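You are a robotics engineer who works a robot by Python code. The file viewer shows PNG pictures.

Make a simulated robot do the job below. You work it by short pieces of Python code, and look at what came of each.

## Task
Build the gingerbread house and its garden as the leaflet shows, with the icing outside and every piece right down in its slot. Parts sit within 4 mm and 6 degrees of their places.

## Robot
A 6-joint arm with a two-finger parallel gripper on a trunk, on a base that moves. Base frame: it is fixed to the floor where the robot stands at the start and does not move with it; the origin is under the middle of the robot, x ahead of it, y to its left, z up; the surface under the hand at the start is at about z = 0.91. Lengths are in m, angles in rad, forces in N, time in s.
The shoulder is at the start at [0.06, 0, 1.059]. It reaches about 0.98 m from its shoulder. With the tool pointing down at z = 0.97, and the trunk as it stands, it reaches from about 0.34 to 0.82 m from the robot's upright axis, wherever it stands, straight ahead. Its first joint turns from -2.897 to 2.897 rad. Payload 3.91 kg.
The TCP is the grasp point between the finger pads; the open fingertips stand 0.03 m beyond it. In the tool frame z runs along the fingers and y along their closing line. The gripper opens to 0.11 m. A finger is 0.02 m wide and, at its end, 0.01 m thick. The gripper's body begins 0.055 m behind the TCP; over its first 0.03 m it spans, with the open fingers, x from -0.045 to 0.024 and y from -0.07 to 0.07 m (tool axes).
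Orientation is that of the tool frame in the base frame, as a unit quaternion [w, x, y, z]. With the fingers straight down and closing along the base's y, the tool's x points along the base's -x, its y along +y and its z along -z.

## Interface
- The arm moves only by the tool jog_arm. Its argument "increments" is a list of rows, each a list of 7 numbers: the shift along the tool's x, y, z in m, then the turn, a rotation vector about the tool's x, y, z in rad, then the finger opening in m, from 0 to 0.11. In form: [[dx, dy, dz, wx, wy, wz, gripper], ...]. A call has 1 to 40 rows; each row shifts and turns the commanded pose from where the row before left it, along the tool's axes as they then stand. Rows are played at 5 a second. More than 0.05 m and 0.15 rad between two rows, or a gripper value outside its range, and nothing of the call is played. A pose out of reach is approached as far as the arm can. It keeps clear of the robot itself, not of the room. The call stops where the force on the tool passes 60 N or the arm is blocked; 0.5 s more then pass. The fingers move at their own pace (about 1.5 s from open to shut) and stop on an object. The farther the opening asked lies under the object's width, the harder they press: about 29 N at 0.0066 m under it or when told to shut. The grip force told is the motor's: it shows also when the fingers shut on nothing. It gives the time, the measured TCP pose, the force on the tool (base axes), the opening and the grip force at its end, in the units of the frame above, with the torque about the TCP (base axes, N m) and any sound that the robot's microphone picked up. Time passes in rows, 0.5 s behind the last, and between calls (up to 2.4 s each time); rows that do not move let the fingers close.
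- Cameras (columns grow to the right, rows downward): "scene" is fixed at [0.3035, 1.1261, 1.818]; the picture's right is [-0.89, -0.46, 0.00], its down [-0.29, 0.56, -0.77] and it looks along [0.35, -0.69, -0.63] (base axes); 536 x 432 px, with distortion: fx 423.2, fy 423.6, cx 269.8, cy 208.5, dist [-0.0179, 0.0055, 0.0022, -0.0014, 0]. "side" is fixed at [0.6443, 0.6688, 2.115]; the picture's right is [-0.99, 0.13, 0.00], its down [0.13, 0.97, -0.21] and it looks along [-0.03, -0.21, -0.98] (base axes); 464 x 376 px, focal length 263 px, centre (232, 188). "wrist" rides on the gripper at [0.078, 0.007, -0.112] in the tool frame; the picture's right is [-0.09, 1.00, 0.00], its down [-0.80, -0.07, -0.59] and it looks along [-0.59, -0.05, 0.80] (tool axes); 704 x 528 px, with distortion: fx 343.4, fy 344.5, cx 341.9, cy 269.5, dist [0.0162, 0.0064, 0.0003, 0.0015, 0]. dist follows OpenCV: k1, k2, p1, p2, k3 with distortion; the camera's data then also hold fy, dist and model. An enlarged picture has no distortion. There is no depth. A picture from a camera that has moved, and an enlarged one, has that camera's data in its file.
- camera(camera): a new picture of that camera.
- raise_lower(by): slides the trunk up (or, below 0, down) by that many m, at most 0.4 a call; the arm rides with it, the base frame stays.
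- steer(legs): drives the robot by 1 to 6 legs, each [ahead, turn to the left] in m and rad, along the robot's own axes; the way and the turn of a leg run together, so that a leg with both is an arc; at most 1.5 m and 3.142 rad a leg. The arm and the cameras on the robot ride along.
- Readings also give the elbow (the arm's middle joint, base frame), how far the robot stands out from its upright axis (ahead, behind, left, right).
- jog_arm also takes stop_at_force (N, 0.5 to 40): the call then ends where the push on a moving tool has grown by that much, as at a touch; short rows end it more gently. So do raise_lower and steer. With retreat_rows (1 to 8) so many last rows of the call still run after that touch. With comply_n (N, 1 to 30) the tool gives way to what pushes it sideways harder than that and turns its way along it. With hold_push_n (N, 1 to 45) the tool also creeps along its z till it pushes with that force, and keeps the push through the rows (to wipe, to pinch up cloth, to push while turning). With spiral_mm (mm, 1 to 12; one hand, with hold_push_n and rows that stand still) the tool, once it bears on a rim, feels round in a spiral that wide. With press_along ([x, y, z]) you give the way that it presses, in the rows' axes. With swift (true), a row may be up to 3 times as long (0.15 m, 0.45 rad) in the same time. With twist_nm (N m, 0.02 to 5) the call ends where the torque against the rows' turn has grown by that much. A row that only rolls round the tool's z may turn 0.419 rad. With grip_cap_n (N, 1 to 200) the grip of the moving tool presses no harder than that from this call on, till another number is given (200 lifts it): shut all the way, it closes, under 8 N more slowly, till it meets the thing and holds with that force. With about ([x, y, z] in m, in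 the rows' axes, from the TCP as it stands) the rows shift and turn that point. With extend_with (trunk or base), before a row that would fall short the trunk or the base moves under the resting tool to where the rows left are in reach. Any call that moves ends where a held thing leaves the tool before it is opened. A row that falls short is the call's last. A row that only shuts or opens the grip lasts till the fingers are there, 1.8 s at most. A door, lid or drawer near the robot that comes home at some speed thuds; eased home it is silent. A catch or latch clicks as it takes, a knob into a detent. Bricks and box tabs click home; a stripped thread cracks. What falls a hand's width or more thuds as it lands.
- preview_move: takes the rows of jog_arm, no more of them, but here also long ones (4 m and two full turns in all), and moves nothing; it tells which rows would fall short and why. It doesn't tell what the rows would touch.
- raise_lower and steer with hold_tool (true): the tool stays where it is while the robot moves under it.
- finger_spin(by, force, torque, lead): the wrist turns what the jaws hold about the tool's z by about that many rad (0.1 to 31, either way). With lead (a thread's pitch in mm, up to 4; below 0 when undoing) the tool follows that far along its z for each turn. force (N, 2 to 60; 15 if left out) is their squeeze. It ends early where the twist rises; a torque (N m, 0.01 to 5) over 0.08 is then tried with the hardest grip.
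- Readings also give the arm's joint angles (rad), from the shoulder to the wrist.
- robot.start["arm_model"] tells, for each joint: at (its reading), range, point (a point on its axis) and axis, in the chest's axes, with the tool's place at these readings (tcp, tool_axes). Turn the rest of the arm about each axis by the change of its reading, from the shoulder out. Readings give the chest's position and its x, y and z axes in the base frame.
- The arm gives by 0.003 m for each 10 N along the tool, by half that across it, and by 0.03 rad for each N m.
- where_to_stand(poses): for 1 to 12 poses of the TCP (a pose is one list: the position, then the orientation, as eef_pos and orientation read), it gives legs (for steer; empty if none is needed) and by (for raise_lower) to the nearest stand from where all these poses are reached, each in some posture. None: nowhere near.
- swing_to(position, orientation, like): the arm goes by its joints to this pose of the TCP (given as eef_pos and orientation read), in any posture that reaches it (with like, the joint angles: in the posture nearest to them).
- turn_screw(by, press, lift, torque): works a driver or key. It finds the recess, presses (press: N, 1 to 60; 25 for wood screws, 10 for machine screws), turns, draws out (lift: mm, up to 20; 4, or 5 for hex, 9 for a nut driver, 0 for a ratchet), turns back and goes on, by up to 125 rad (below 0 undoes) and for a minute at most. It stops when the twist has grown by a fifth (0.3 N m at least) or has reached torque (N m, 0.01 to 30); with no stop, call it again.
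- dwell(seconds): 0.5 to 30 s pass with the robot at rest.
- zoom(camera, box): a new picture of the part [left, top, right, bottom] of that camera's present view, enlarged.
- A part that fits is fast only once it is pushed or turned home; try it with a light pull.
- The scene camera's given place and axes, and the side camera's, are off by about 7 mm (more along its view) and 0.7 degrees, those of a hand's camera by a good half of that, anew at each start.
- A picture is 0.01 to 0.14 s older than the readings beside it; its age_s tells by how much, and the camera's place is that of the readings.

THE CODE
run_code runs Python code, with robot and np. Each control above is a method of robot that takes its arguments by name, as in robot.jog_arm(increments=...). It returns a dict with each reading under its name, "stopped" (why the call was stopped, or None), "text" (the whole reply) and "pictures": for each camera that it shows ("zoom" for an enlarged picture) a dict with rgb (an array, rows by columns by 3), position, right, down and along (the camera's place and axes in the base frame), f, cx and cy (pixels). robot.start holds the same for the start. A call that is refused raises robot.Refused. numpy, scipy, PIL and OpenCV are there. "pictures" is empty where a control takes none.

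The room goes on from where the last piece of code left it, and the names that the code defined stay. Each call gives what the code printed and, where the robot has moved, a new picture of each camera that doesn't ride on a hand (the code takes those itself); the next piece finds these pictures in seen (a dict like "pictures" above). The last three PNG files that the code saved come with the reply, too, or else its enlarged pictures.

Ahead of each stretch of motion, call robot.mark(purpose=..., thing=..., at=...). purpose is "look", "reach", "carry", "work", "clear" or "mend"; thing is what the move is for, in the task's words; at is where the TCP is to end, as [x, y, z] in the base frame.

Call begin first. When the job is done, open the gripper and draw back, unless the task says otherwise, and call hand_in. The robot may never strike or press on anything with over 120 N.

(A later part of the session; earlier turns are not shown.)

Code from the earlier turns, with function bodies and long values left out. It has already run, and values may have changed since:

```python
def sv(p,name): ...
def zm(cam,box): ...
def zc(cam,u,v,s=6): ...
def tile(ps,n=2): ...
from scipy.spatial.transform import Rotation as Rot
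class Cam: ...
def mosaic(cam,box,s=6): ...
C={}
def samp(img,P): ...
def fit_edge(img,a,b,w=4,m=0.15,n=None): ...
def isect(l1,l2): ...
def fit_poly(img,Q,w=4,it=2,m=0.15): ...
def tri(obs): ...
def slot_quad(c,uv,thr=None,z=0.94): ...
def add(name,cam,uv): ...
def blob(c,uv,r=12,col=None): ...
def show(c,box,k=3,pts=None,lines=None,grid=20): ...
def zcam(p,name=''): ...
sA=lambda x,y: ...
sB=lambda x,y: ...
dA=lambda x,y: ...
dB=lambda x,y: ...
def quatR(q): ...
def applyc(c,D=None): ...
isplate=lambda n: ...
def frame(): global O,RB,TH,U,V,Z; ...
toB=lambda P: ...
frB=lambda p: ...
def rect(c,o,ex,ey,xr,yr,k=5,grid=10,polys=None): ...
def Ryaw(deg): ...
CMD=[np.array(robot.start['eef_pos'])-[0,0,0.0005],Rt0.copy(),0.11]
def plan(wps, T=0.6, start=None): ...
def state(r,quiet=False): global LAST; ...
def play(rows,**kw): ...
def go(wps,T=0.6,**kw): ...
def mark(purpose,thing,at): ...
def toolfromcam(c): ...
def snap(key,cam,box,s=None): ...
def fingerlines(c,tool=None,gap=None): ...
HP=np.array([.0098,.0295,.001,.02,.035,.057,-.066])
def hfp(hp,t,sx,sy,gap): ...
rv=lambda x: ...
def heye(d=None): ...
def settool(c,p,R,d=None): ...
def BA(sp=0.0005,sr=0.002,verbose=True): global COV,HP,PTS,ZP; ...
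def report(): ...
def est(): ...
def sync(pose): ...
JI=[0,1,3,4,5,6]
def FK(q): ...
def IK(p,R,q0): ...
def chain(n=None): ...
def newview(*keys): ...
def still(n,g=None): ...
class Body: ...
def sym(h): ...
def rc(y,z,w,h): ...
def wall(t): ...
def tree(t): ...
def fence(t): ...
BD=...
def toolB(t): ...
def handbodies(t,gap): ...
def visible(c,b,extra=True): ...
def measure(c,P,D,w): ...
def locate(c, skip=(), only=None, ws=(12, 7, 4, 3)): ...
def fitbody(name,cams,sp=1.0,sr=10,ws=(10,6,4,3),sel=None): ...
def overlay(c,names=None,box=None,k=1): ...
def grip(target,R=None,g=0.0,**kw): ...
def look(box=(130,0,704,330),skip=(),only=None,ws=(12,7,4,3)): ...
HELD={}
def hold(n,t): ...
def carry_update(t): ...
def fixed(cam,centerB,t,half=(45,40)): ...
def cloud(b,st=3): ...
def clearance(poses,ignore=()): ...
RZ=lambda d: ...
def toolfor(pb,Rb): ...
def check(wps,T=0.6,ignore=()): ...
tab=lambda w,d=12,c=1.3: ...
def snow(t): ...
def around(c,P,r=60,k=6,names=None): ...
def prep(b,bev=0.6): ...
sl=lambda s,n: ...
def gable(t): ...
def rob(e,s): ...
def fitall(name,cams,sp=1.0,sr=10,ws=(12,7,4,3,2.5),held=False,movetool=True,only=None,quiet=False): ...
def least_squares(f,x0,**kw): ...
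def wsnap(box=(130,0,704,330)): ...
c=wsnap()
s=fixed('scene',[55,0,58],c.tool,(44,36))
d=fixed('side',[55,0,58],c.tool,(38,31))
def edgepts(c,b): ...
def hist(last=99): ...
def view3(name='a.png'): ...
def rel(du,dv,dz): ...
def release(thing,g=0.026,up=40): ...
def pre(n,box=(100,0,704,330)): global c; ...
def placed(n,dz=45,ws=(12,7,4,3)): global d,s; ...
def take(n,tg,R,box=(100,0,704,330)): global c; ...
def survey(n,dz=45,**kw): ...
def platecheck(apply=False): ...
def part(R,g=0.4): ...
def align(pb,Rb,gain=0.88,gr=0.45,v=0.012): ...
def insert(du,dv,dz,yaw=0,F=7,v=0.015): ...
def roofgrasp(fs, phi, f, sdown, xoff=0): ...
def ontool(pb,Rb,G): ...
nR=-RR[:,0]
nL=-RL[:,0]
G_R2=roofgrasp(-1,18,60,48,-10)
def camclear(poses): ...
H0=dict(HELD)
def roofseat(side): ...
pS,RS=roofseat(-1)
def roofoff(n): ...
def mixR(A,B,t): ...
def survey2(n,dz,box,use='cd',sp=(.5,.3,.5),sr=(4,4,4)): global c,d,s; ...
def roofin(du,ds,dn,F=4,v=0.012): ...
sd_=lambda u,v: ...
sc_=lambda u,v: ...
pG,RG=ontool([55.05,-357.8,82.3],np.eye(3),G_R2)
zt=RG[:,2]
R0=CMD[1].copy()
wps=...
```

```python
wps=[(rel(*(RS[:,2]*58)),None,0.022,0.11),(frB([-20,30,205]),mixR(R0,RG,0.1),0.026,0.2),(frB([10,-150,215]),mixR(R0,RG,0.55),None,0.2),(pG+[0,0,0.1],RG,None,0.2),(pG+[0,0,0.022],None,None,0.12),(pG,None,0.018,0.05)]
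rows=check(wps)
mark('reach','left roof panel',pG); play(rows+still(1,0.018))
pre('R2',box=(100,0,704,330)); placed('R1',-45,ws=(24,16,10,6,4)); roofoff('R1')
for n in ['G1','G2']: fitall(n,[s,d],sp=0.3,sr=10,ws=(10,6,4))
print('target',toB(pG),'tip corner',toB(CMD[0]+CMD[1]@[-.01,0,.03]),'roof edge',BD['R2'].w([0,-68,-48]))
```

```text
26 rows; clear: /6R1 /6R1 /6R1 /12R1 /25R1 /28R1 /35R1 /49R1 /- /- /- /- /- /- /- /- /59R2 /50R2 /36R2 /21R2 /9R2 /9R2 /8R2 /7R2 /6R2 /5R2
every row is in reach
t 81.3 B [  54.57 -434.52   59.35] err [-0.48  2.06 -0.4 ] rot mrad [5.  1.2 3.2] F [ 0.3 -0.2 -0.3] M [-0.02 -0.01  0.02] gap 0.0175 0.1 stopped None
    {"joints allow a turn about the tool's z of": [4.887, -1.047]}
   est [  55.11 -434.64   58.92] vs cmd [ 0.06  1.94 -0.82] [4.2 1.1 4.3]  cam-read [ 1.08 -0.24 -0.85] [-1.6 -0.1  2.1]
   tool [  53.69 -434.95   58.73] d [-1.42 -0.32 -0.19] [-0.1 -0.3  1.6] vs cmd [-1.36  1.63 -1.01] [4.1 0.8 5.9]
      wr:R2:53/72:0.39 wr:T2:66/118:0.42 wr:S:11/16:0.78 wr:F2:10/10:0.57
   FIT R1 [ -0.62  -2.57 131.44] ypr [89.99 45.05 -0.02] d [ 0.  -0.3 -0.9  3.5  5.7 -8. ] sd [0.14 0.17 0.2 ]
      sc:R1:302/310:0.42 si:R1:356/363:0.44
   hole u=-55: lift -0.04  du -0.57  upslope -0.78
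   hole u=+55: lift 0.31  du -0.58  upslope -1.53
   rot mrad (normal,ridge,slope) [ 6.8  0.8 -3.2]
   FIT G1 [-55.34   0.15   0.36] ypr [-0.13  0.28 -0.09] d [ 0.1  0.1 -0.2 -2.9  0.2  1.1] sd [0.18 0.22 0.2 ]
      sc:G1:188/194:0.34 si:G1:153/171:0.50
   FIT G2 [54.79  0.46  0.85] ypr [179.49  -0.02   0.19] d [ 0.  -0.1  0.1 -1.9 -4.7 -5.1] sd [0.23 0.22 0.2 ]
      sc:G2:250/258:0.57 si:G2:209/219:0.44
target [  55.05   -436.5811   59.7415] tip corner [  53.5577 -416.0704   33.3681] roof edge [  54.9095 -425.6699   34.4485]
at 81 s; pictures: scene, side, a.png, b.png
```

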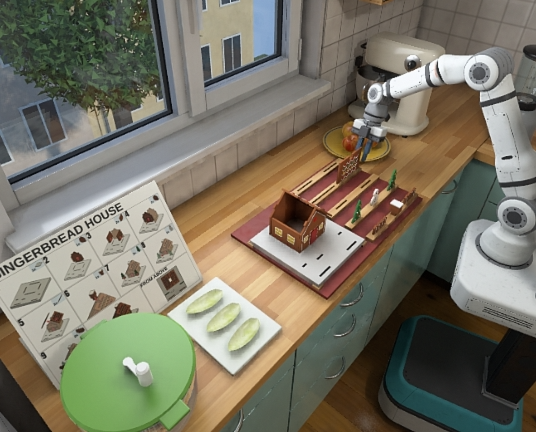

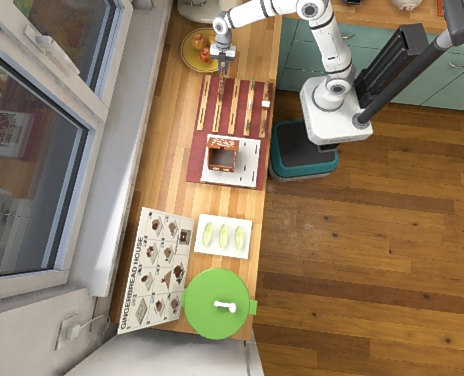

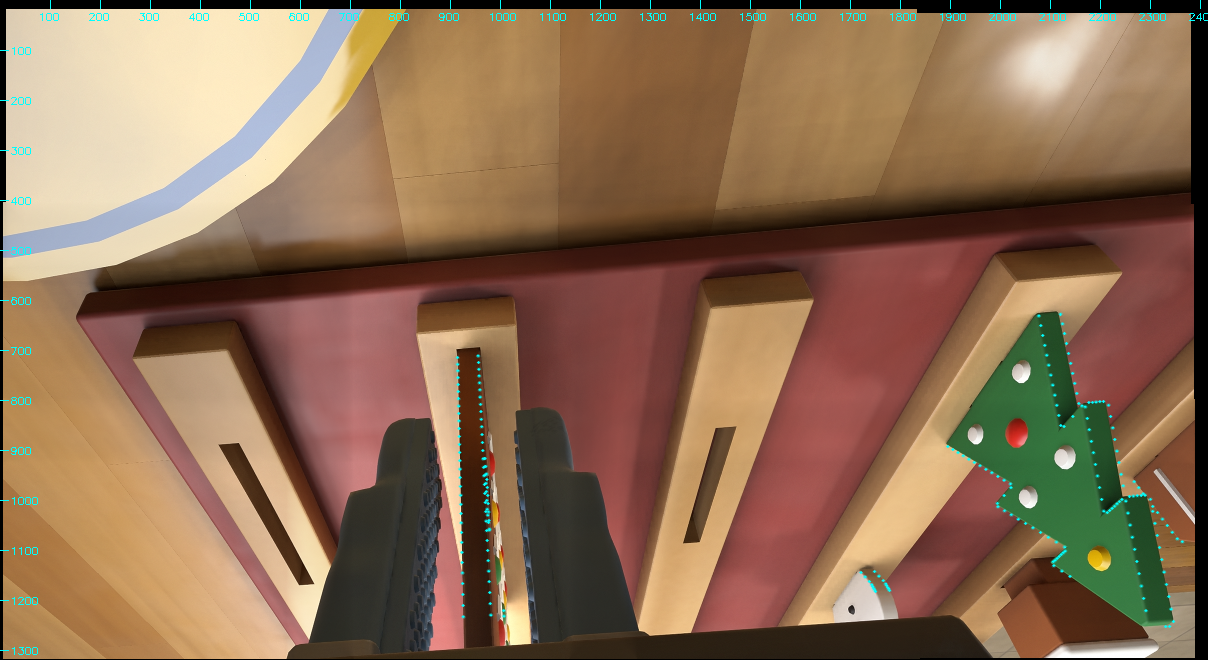

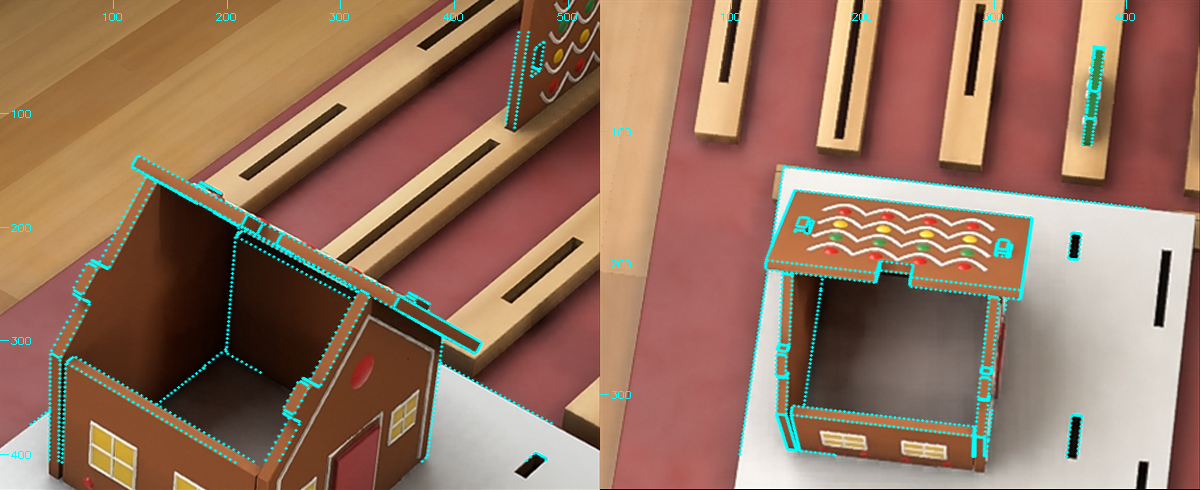

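```python
rows,_=plan([(rel(1.1,-1.5,0.3),part(RG,0.2),0.0125,0.02)],T=0.1); play(rows+still(1,0.0125))
pre('R2',box=(100,0,704,330))
print('tip corner',toB(CMD[0]+CMD[1]@[-.01,0,.03]))
def handview(t,ctr):
    global s,d
    s=fixed('scene',ctr,t,(44,36)); d=fixed('side',ctr,t,(38,31)); out=[]
    for q in (s,d):
        uv=q.proj(frB(ctr)).astype(int); pts=[q.proj(t[0]+t[1]@hfp(HP,k,sx,sy,0)) for k in ('s1','s2') for sy in (-1,1) for sx in ([-1] if (q.pos-t[0])@t[1][:,0]<0 else [1])]
        out.append(show(q,[uv[0]-110,uv[1]-130,uv[0]+110,uv[1]+110],3.4,pts,fingerlines(q,gap=q.gap+0.0014),grid=0))
    sv(tile(out),'b.png')
handview(c.tool,toB(c.tool[0])+[0,0,20])
```

```text
t 82.1 B [  53.19 -438.38   60.65] err [-1.6  -1.93  1.61] rot mrad [  1.9  -0.9 -10.3] F [-0.1  0.1  0.4] M [0.01 0.   0.02] gap 0.0126 0.1 stopped None
    {"joints allow a turn about the tool's z of": [4.887, -1.047]}
   est [  53.94 -439.06   59.52] vs cmd [-0.85 -2.6   0.49] [ 2.   0.1 -9.9]  cam-read [ 1.51 -1.35 -2.25] [0.1 1.9 0.8]
   tool [  54.01 -438.4    60.17] d [0.06 0.66 0.65] [ 1.   1.  -1.6] vs cmd [-0.78 -1.95  1.13] [  3.    1.1 -11.5]
      wr:R2:38/70:0.23 wr:T2:71/109:0.97 wr:F2:11/11:0.66
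tip corner [  54.0908 -419.4625   34.8414]
at 82 s; pictures: scene, side, a.png, b.png
```

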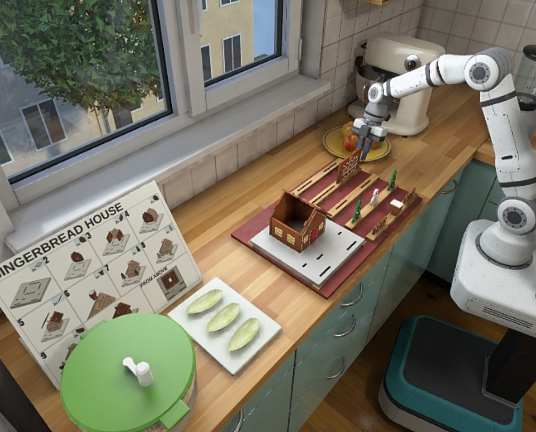

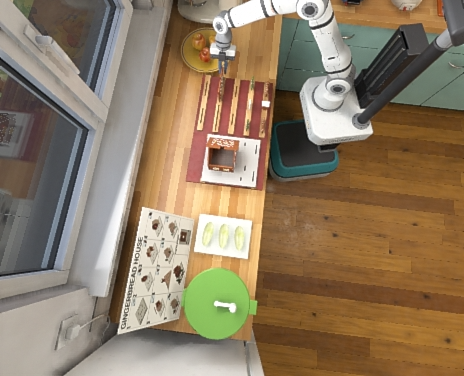

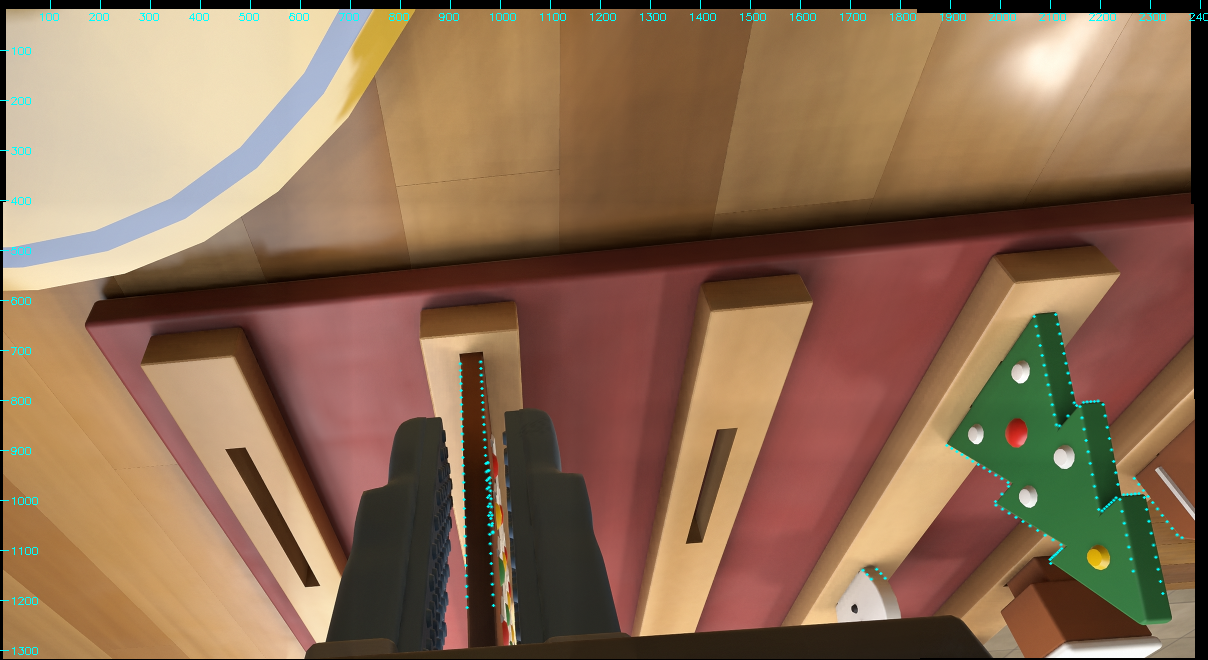

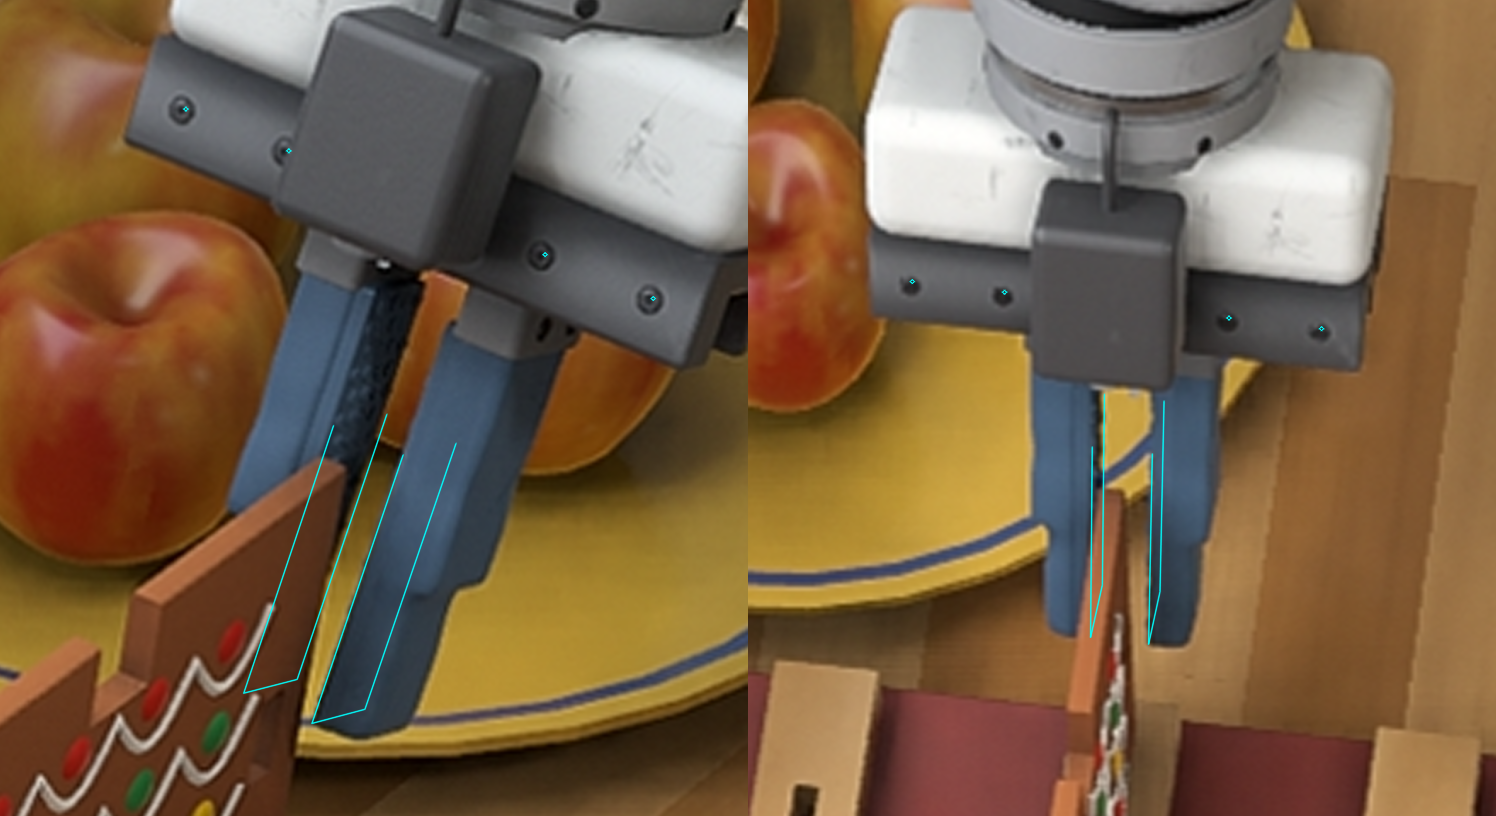

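```python
rows,_=plan([(rel(0.8,1.0,0),rv([0,0,0.002])@CMD[1],0.0125,0.02)],T=0.1); play(rows)
pre('R2',box=(100,0,704,330))
print('tip corner',toB(CMD[0]+CMD[1]@[-.01,0,.03]), Rot.from_matrix(CMD[1]@RG.T).as_rotvec()@RB*1000)
```

```text
t 82.7 B [  55.7  -436.09   58.55] err [ 0.89  1.31 -1.62] rot mrad [-1.4  0.8 -0.3] F [-0.   0.4 -0.6] M [0.02 0.03 0.03] gap 0.0126 0.0 stopped None
    {"joints allow a turn about the tool's z of": [4.887, -1.047]}
   est [  55.96 -435.89   58.51] vs cmd [ 1.15  1.51 -1.65] [-1.3  0.2 -0.9]  cam-read [ 0.52  0.39 -0.07] [ 0.3 -1.1 -1.1]
   tool [  55.17 -436.53   58.2 ] d [-0.79 -0.64 -0.31] [-0.5 -0.7  2.4] vs cmd [ 0.36  0.87 -1.97] [-1.8 -0.5  1.5]
      wr:R2:39/70:0.13 wr:T2:66/120:0.38 wr:S:12/18:1.04 wr:F2:9/9:0.60
tip corner [  55.202  -417.6377   32.8425] [ 4.481   1.2185 -3.2697]
at 83 s; pictures: scene, side, a.png
```

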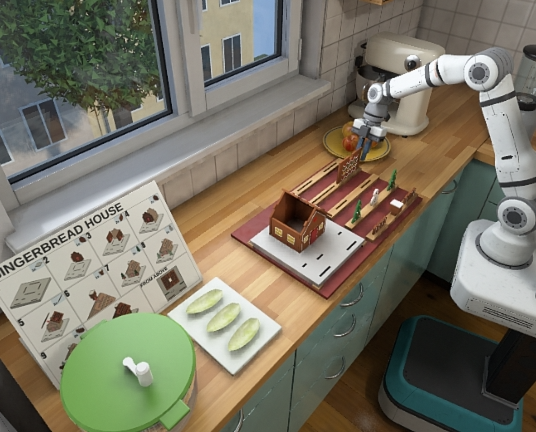

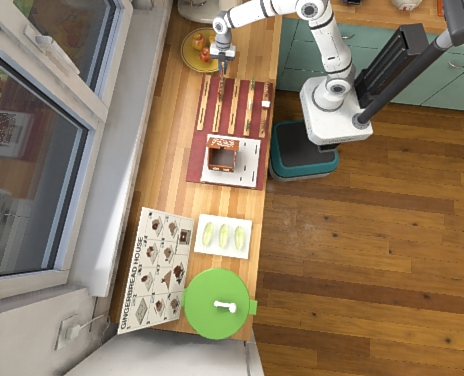

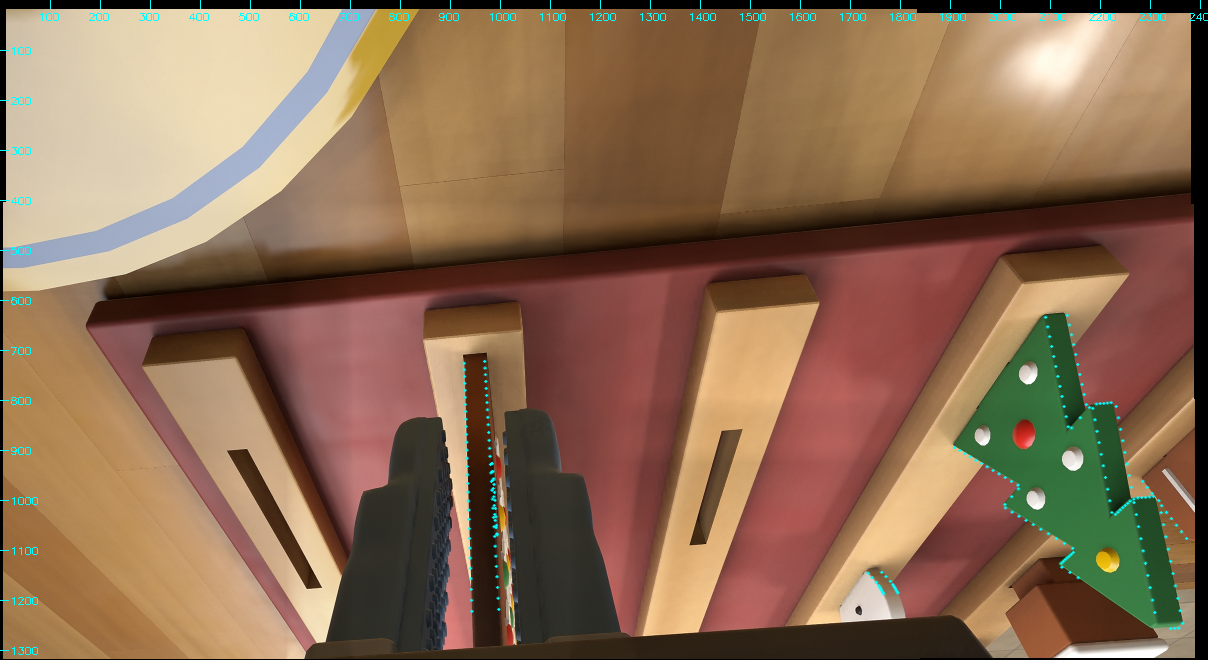

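```python
play(still(2,0))
pre('R2',box=(100,0,704,330))
print('tip corner',toB(CMD[0]+CMD[1]@[-.01,0,.03]))
handview(c.tool,toB(c.tool[0])+[0,0,20])
s=fixed('scene',BD['R2'].w([0,0,-45]),c.tool,(44,36)); d=fixed('side',BD['R2'].w([0,0,-45]),c.tool,(38,31)); fitall('R2',[c,s,d],sp=0.3,sr=8); sync(c.tool); hold('R2',c.tool); H0=dict(HELD)
```

```text
t 83.4 B [  56.5  -436.81   59.15] err [ 1.33 -0.28  0.95] rot mrad [ 0.5 -0.   6.5] F [-1.1 -0.9  0.3] M [0.02 0.07 0.01] gap 0.0056 29.1 stopped None
    {'mean force': [-0.62, 0.13, -0.17], "joints allow a turn about the tool's z of": [4.887, -1.047]}
   est [  56.72 -436.93   59.05] vs cmd [ 1.55 -0.4   0.85] [1.  0.2 6.8]  cam-read [ 0.43 -0.24 -0.18] [0.9 0.4 0.6]
   tool [  55.95 -437.21   59.1 ] d [-0.77 -0.28  0.05] [-0.1  0.5  1.1] vs cmd [ 0.78 -0.68  0.9 ] [0.8 0.7 7.9]
      wr:R2:33/37:8.45 wr:T2:65/116:0.37 wr:S:10/12:1.68
tip corner [  55.8153 -418.2944   33.7615]
   tool [  55.47 -436.87   58.93] d [-1.25  0.06 -0.12] [-0.1 -0.   0.5] vs cmd [-0.48  0.34 -0.17] [ 0.1 -0.6 -0.6]
   FIT R2 [  55.87 -357.64   82.54] ypr [-0.03  0.36 -0.13] d [ 0.8  0.   0.1 -2.   6.5  1.4] sd [0.11 0.21 0.19]
      wr:T2:64/115:0.18 wr:S:12/12:1.84 wr:R2:33/37:0.27 sc:R2:276/283:0.39 si:R2:269/274:0.40
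   held R2 [-82.63  -0.69   2.48] normal [ 0.0059 -1.      0.0033] up [-0.3163 -0.005  -0.9487]
at 83 s; pictures: scene, side, a.png, b.png
```

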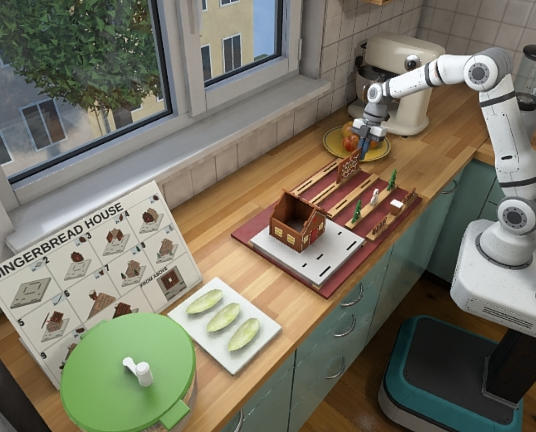

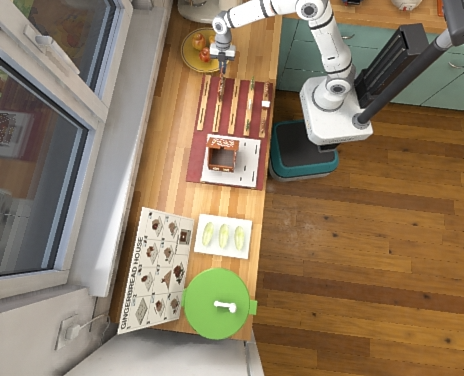

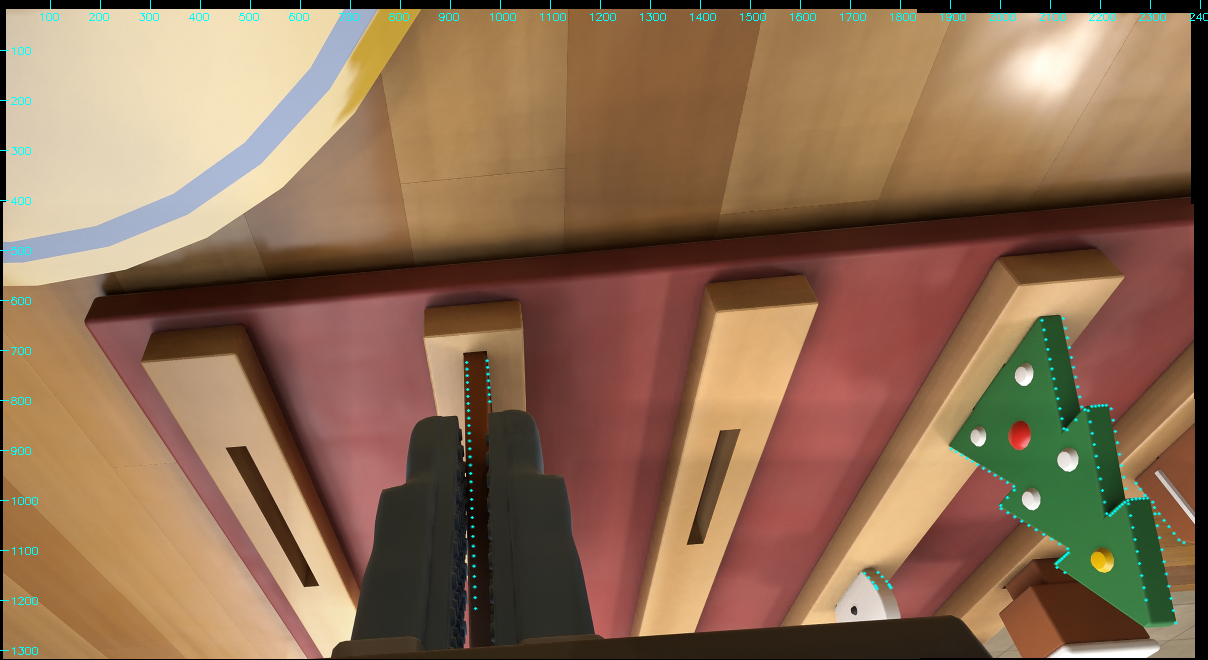

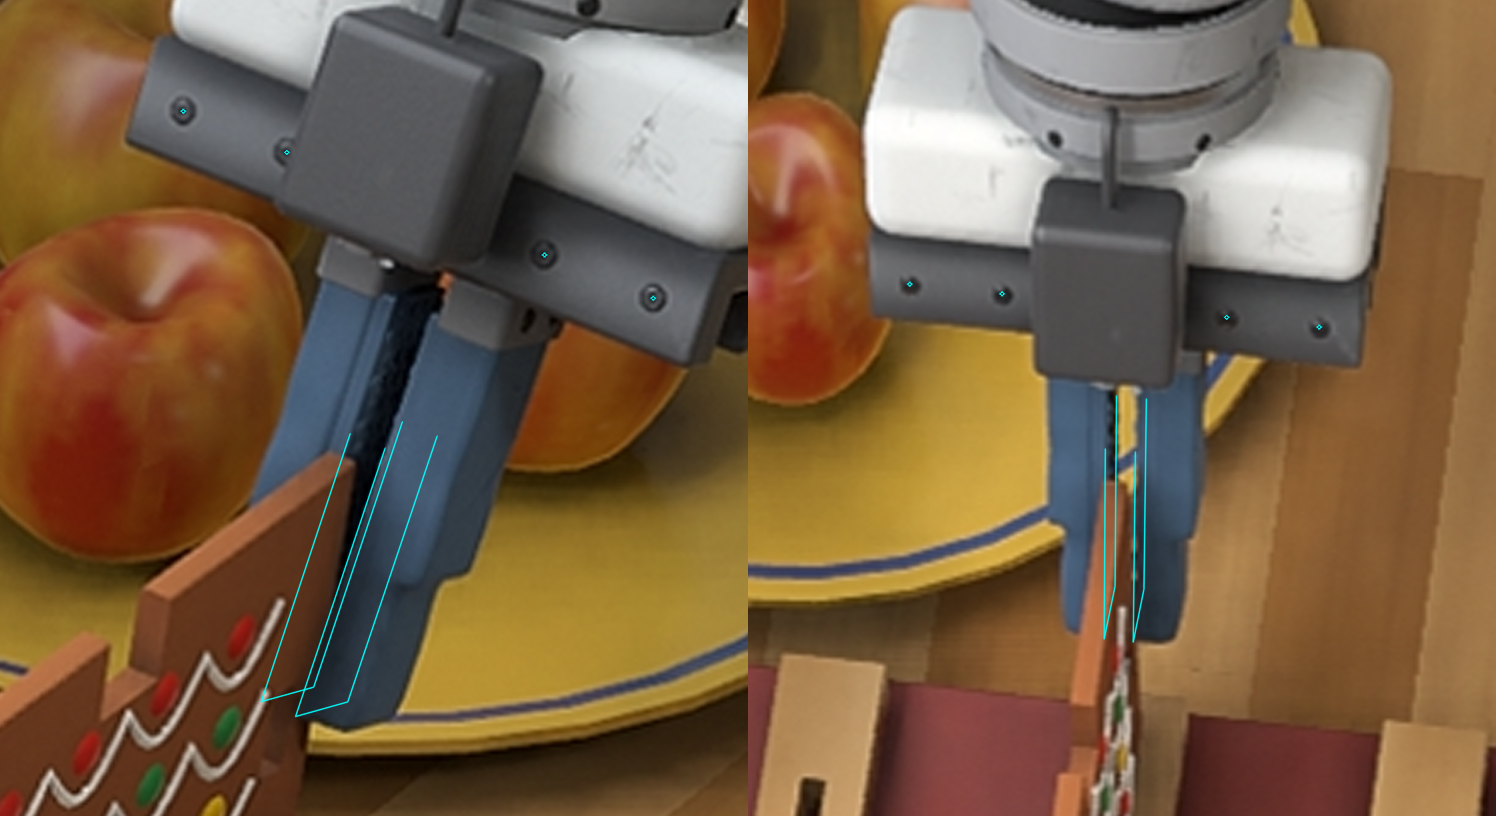

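```python
pS,RS=roofseat(1); print(pS,RS)
mark('carry','left roof panel',toolfor(pS,RS)[0])
go([(rel(-0.4,0,26),None,0,0.04)],T=0.4)
survey2('R2',-45,(100,0,704,330),use='csd',sp=(.5,.5,.5),sr=(10,10,15))
```

```text
[  0.1923   2.5181 132.0506] [[ 0.0058  1.      0.0002]
 [-0.7071  0.0043 -0.7071]
 [-0.7071  0.0039  0.7071]]
t 85.0 B [  55.94 -436.23   86.95] err [0.87 0.64 2.01] rot mrad [-2.2  0.8  1. ] F [ 0.5 -0.3 -0.2] M [-0.06 -0.01  0.01] gap 0.0056 29.2 stopped None
    {"joints allow a turn about the tool's z of": [4.887, -1.047]}
   est [  56.62 -436.56   86.32] vs cmd [1.55 0.32 1.39] [-2.9  0.3 -0.8]  cam-read [ 1.35 -0.65 -1.24] [-1.5 -1.  -3.5]
   tool [  56.29 -436.47   85.23] d [-0.32  0.08 -1.09] [ 0.4 -0.9  1.1] vs cmd [1.22 0.4  0.3 ] [-2.6 -0.6  0.3]
   FIT R2 [  57.11 -357.52  108.39] ypr [ 0.    0.66 -0.12] d [ 0.4 -0.2  0.3 -5.6 -2.7  1.5] sd [0.22 0.11 0.31]
   in hand [-82.23  -1.14   2.6 ] normal [ 0.0074 -0.9999  0.0089] up [-0.3137 -0.0108 -0.9495]
      wr:T2:79/130:0.75 wr:S:72/75:1.26 wr:F2:25/25:1.16 wr:R2:29/34:0.82 sc:R2:345/357:0.41 si:R2:338/348:0.28
at 85 s; pictures: scene, side, a.png
```

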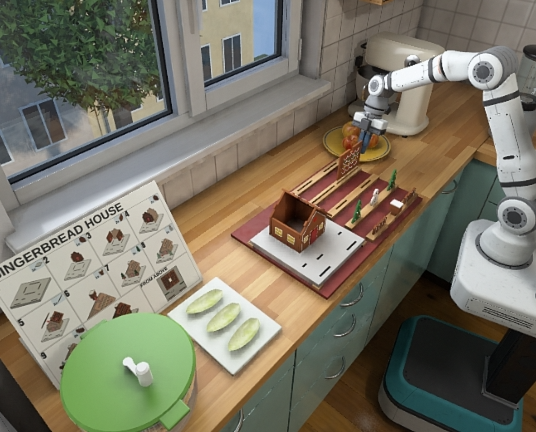

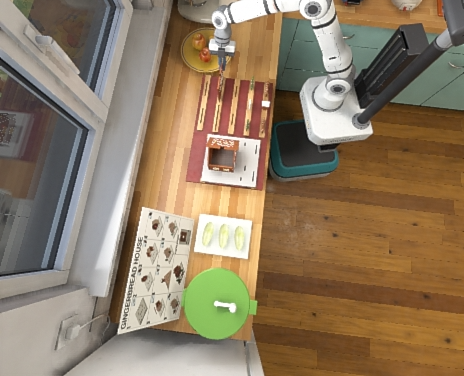

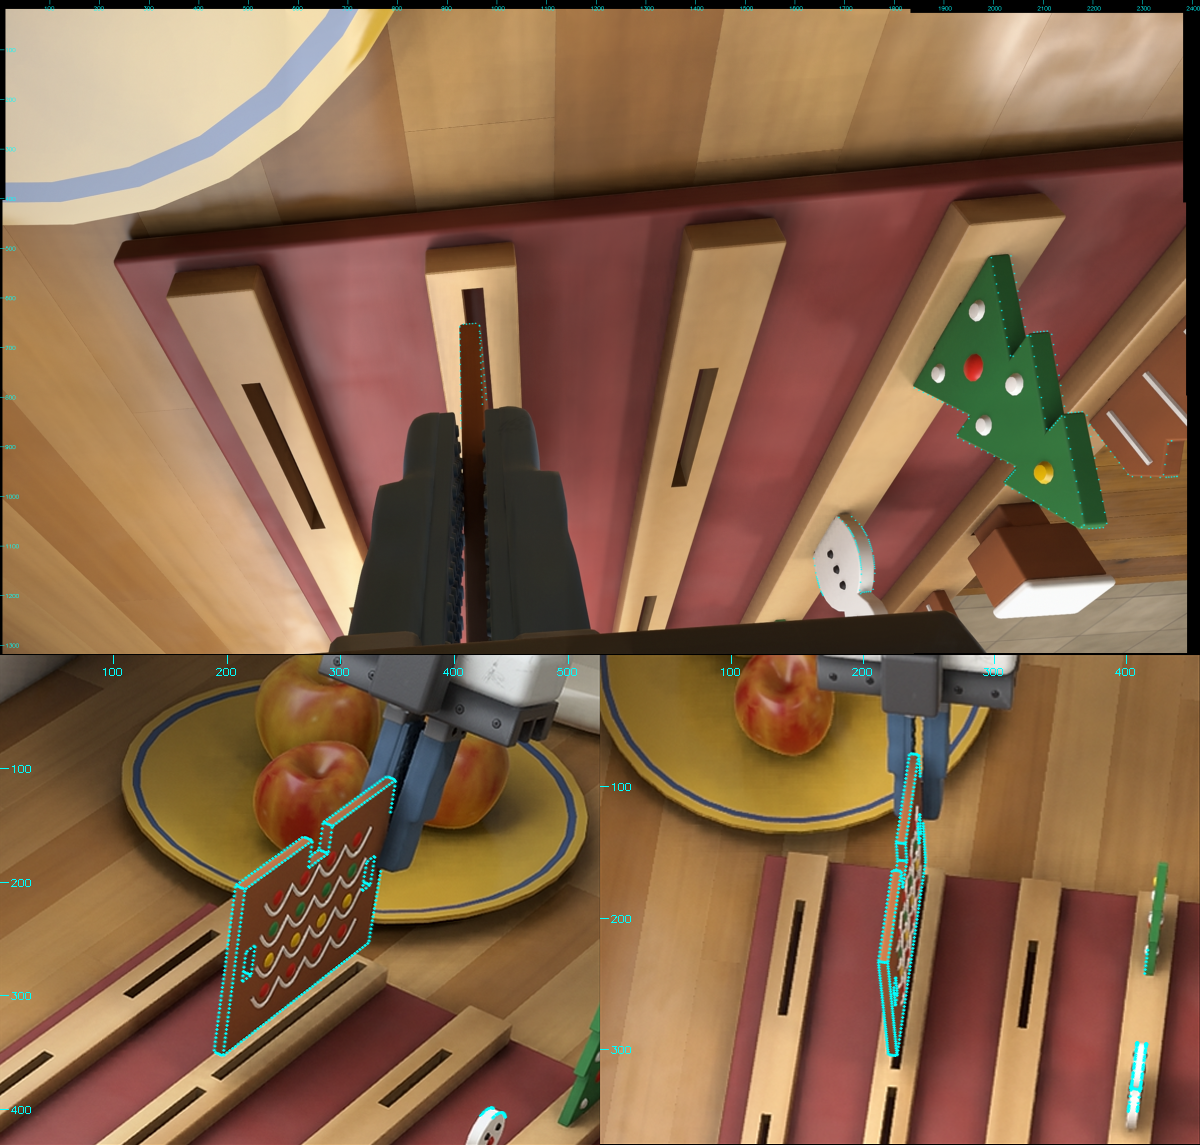

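```python
def joints(poses):
    q=np.array(LAST['joint angles'])[JI]; Q=[]
    for p,R,g in poses: q=IK(p,R,q); Q.append(q)
    Q=np.array(Q); print('j5',Q[:,3].round(2)); print('j6',Q[:,4].round(2)); print('max step',np.abs(np.diff(Q,axis=0)).max(0).round(2))
I3=np.eye(3); fr_=np.array([-1.,0,0])
wps=[(*toolfor([55,-340,190],I3),0,0.13),(*toolfor([20,-150,255],mixR(I3,RS,0.55)),0,0.15),(*toolfor([0,20,235],mixR(I3,RS,0.92)),0,0.13),(*toolfor(pS+nL*62+fr_*3,RS),0,0.07),(*toolfor(pS+nL*25+fr_*2,RS),0,0.05)]
rows=check(wps); P_=plan(wps)[1]; camclear(P_); joints(P_)
P_=[(*toolfor(pS+nL*h,RS),0) for h in (25,20,15,10,5,0)]; clearance(P_); joints(P_)
```

```text
32 rows; clear: 18rk1/- 31rk1/- 52rk1/- -/- -/- -/- -/- -/- -/- -/- -/- -/- -/- -/- 52R1/- 43R1/- 36R1/- 28R1/- 23R1/59R1 37G1/49R1 53G1/51R1 58G1/57R1 -/58R1 60G1/54R1 58G1/50G1 54G1/40R1 49G1/33R1 41G1/30R1 31G2/21G1 23G2/13G1 18G2/8G1 16G2/6G1
every row is in reach
cam clear 112.0
j5 [0.36 0.35 0.35 0.35 0.36 0.39 0.43 0.48 0.53 0.57 0.62 0.67 0.71 0.74 0.77 0.8  0.82 0.84 0.85 0.86 0.86 0.86 0.88 0.92 0.98 1.04 1.11 1.18 1.25 1.31 1.35
 1.36]
j6 [1.08 1.1  1.14 1.18 1.21 1.22 1.21 1.2  1.18 1.15 1.11 1.07 1.02 0.97 0.91 0.85 0.79 0.72 0.66 0.59 0.53 0.47 0.43 0.39 0.35 0.32 0.3  0.29 0.29 0.29 0.3
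 0.3 ]
max step [0.06 0.03 0.04 0.07 0.07 0.12]
6 rows; clear: 16G2/6G1 11G2/2G1 6G2/1G1 2G2/1G1 1G1/1G1 0G1/1G1
j5 [1.36 1.39 1.43 1.46 1.49 1.53]
j6 [0.3  0.3  0.3  0.31 0.31 0.31]
max step [0.01 0.   0.01 0.04 0.   0.04]
at 85 s; pictures: scene, side
```

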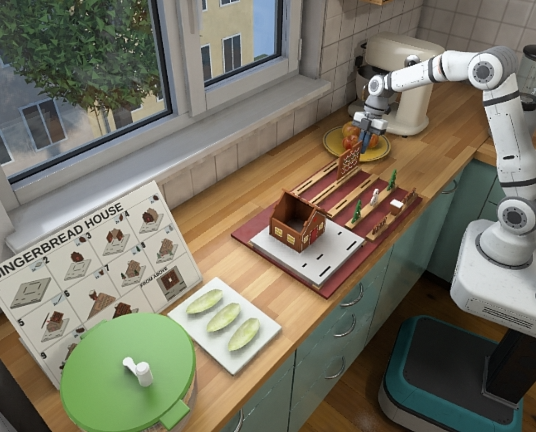

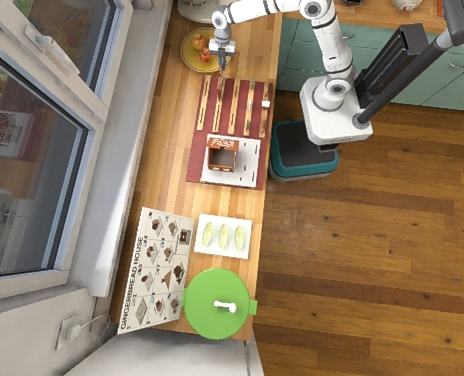

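```python
wps=[(*toolfor([55,-340,190],I3),0,0.13),(*toolfor([20,-150,265],mixR(I3,RS,0.55)),0,0.15),(*toolfor([0,20,240],mixR(I3,RS,0.92)),0,0.13),(*toolfor(pS+nL*62+fr_*3,RS),0,0.07),(*toolfor(pS+nL*25+fr_*2,RS),0,0.05)]
rows=check(wps)
play(rows+still(1))
survey2('R2',-45,(0,0,604,330),use='csd',sp=(.5,.5,.5),sr=(10,10,20)); roofoff('R2')
def tipinfo():
    t=toB(CMD[0]+CMD[1]@[-.01,0,.03]); g=BD['G1']; print('   finger corner',t.round(1),'gap to gable face',(-(t-g.p)@g.R[:,0]-2.7).round(2))
tipinfo()
```

```text
33 rows; clear: 18rk1/- 30rk1/- 50rk1/- -/- -/- -/- -/- -/- -/- -/- -/- -/- -/- -/- -/- 53R1/- 46R1/- 39R1/- 30R1/- 34R1/58R1 51G1/54R1 -/58R1 -/- -/60R1 -/55R1 58G1/50R1 54G1/39R1 48G1/33R1 40G2/29G1 31G2/20G1 23G2/12G1 18G2/8G1 16G2/6G1
every row is in reach
t 92.1 B [-80.94  37.71 130.75] err [-0.23  0.97 -2.56] rot mrad [-3.4 -6.1 -3.8] F [ 0.7  0.7 -1. ] M [-0.03  0.04 -0.02] gap 0.0056 29.2 stopped None
    {"joints allow a turn about the tool's z of": [3.316, -2.618]}
   est [-80.02  38.22 131.45] vs cmd [ 0.69  1.47 -1.86] [-2.7 -5.6 -2.6]  cam-read [1.84 1.02 1.41] [1.4 0.9 2.4]
   tool [-80.02  37.65 131.92] d [ 0.   -0.58  0.47] [-0.7  0.1  1.2] vs cmd [ 0.7   0.9  -1.39] [-3.4 -5.5 -1.4]
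   FIT R2 [ -0.68  21.48 148.47] ypr [-88.81  44.93   1.09] d [ 0.  -0.5  1.  -9.6 -2.6 -3.4] sd [0.17 0.17 0.26]
   in hand [-82.56  -1.08   3.31] normal [ 0.0025 -0.9999  0.013 ] up [-0.3138 -0.0131 -0.9494]
      wr:plate:137/149:0.25 wr:G1:40/80:2.26 wr:R2:24/29:0.84 sc:R2:332/347:0.42 si:R2:352/371:0.47
   hole u=+55: lift 25.45  du -0.50  upslope -1.54
   hole u=-55: lift 24.48  du -0.49  upslope -2.06
   rot mrad (normal,ridge,slope) [ 4.7 -1.2  8.8]
   finger corner [-61.   55.4 114. ] gap to gable face 3.63
at 92 s; pictures: scene, side, a.png
```

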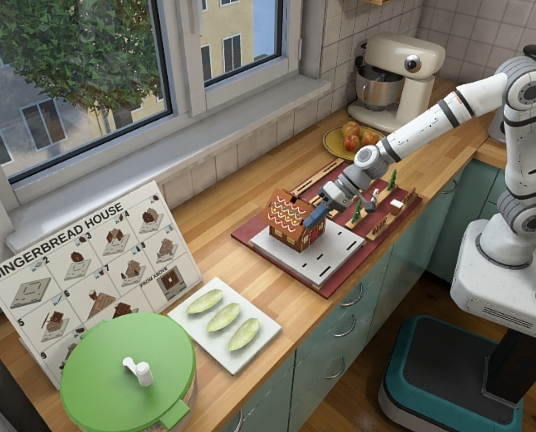

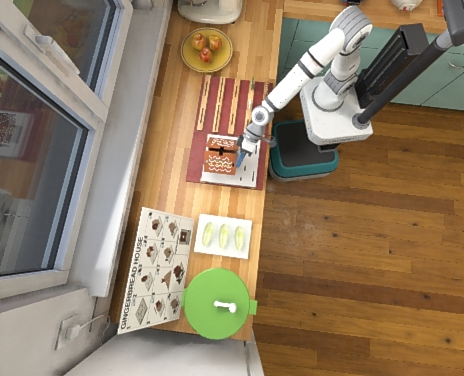

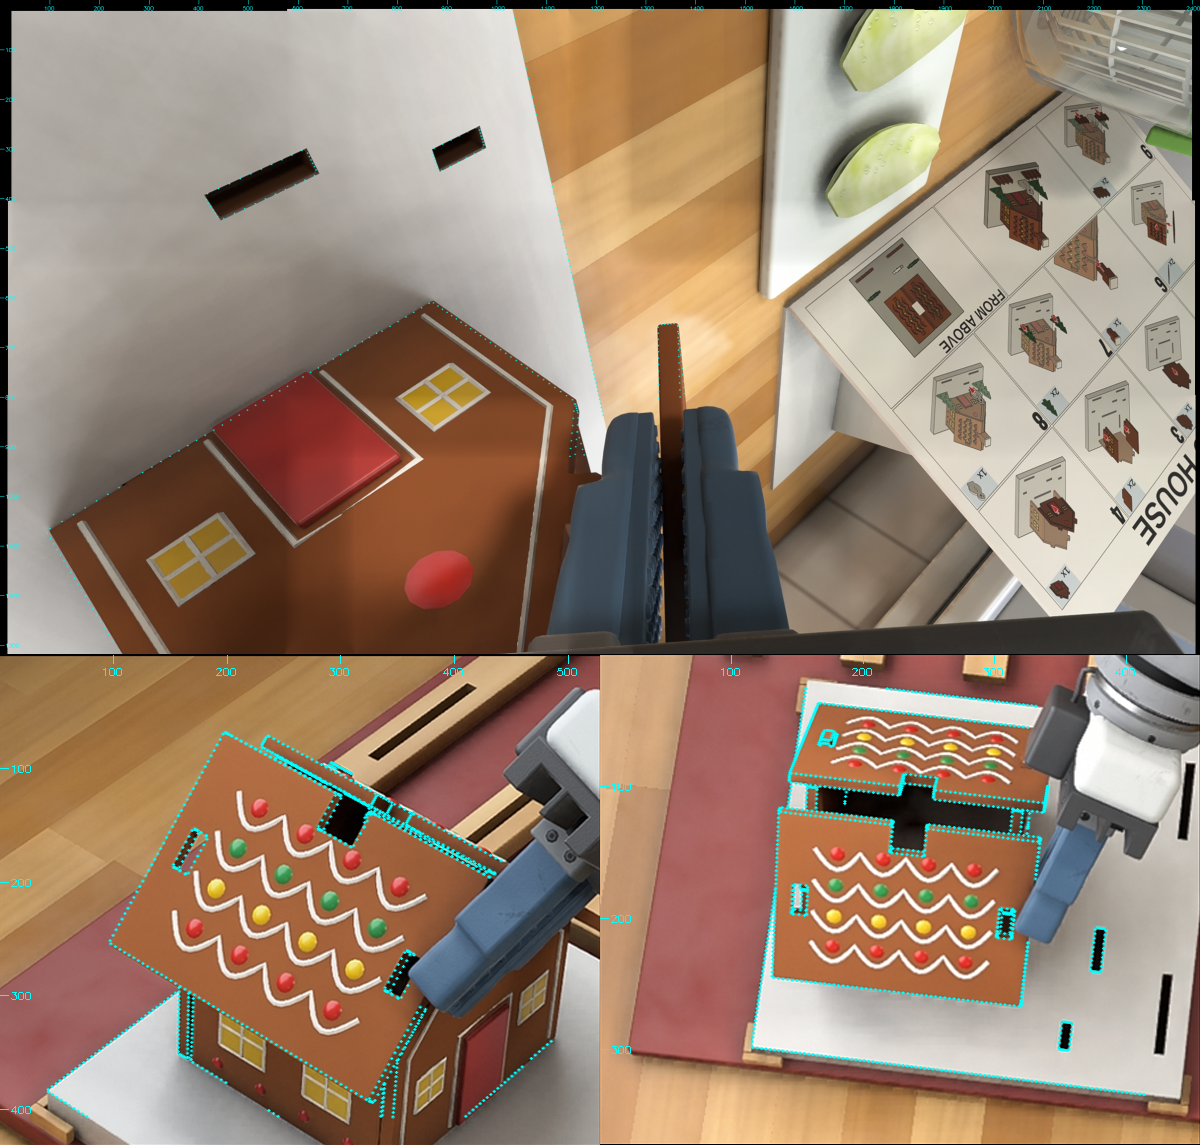

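```python
sv(tile([np.rot90(zc('wrist',*uv)['rgb'],2) for uv in [(530,90),(480,140)]]),'b.png')
BD['door']=Body([rc(0,26,42,56)],3,[-60,0,0],use=False)
H0=dict(HELD)
def align(pb,Rb,gain=0.88,gr=0.45,v=0.012,**kw):
    (n,(a,A)),=HELD.items(); carry_update(CMD[:2]); b=BD[n]
    p,R=toolfor(b.p+gain*(np.array(pb)-b.p),rv(Rot.from_matrix(Rb@b.R.T).as_rotvec()*gr)@b.R)
    rows,_=plan([(p,R,None,v)],T=0.2); return play(rows+still(1),**kw)
align(pS+nL*11+fr_*0.5-RS[:,2]*0.7,RS,gain=1,gr=0.5,v=0.016,stop_at_force=4)
survey2('R2',-45,(0,0,604,330),use='csd',sp=(.5,.5,.5),sr=(10,10,20)); roofoff('R2'); tipinfo()
```

```text
t 93.7 B [-78.82  28.66 123.45] err [0.87 1.57 0.27] rot mrad [4.5 4.9 1.9] F [ 1.1  0.2 -1. ] M [-0.03  0.02 -0.02] gap 0.0056 28.5 stopped None
    {"joints allow a turn about the tool's z of": [3.491, -2.443]}
   est [-78.7   28.32 124.29] vs cmd [0.99 1.24 1.11] [4.6 4.  1.3]  cam-read [ 0.23 -0.67  1.68] [ 0.2 -1.9 -1.2]
   tool [-79.15  27.28 124.77] d [-0.45 -1.05  0.48] [ 0.4 -0.3  1. ] vs cmd [0.54 0.19 1.59] [5.  3.7 2.3]
   FIT R2 [  0.31  10.88 140.05] ypr [-89.28  45.61   0.47] d [ 0.1 -0.2  0.3 -5.7 -1.4  2.4] sd [0.16 0.18 0.16]
   in hand [-82.47  -1.58   3.5 ] normal [ 0.0048 -0.9998  0.0187] up [-0.3124 -0.0192 -0.9497]
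      wr:plate:129/129:0.25 wr:G1:31/69:0.47 wr:R2:24/29:0.89 sc:R2:286/298:0.44 si:R2:340/366:0.45
   hole u=+55: lift 12.27  du 0.16  upslope -0.28
   hole u=-55: lift 11.94  du 0.16  upslope -0.23
   rot mrad (normal,ridge,slope) [-0.4 10.6  3. ]
   finger corner [-60.3  45.2 106.8] gap to gable face 2.87
at 94 s; pictures: scene, side, b.png, a.png
```

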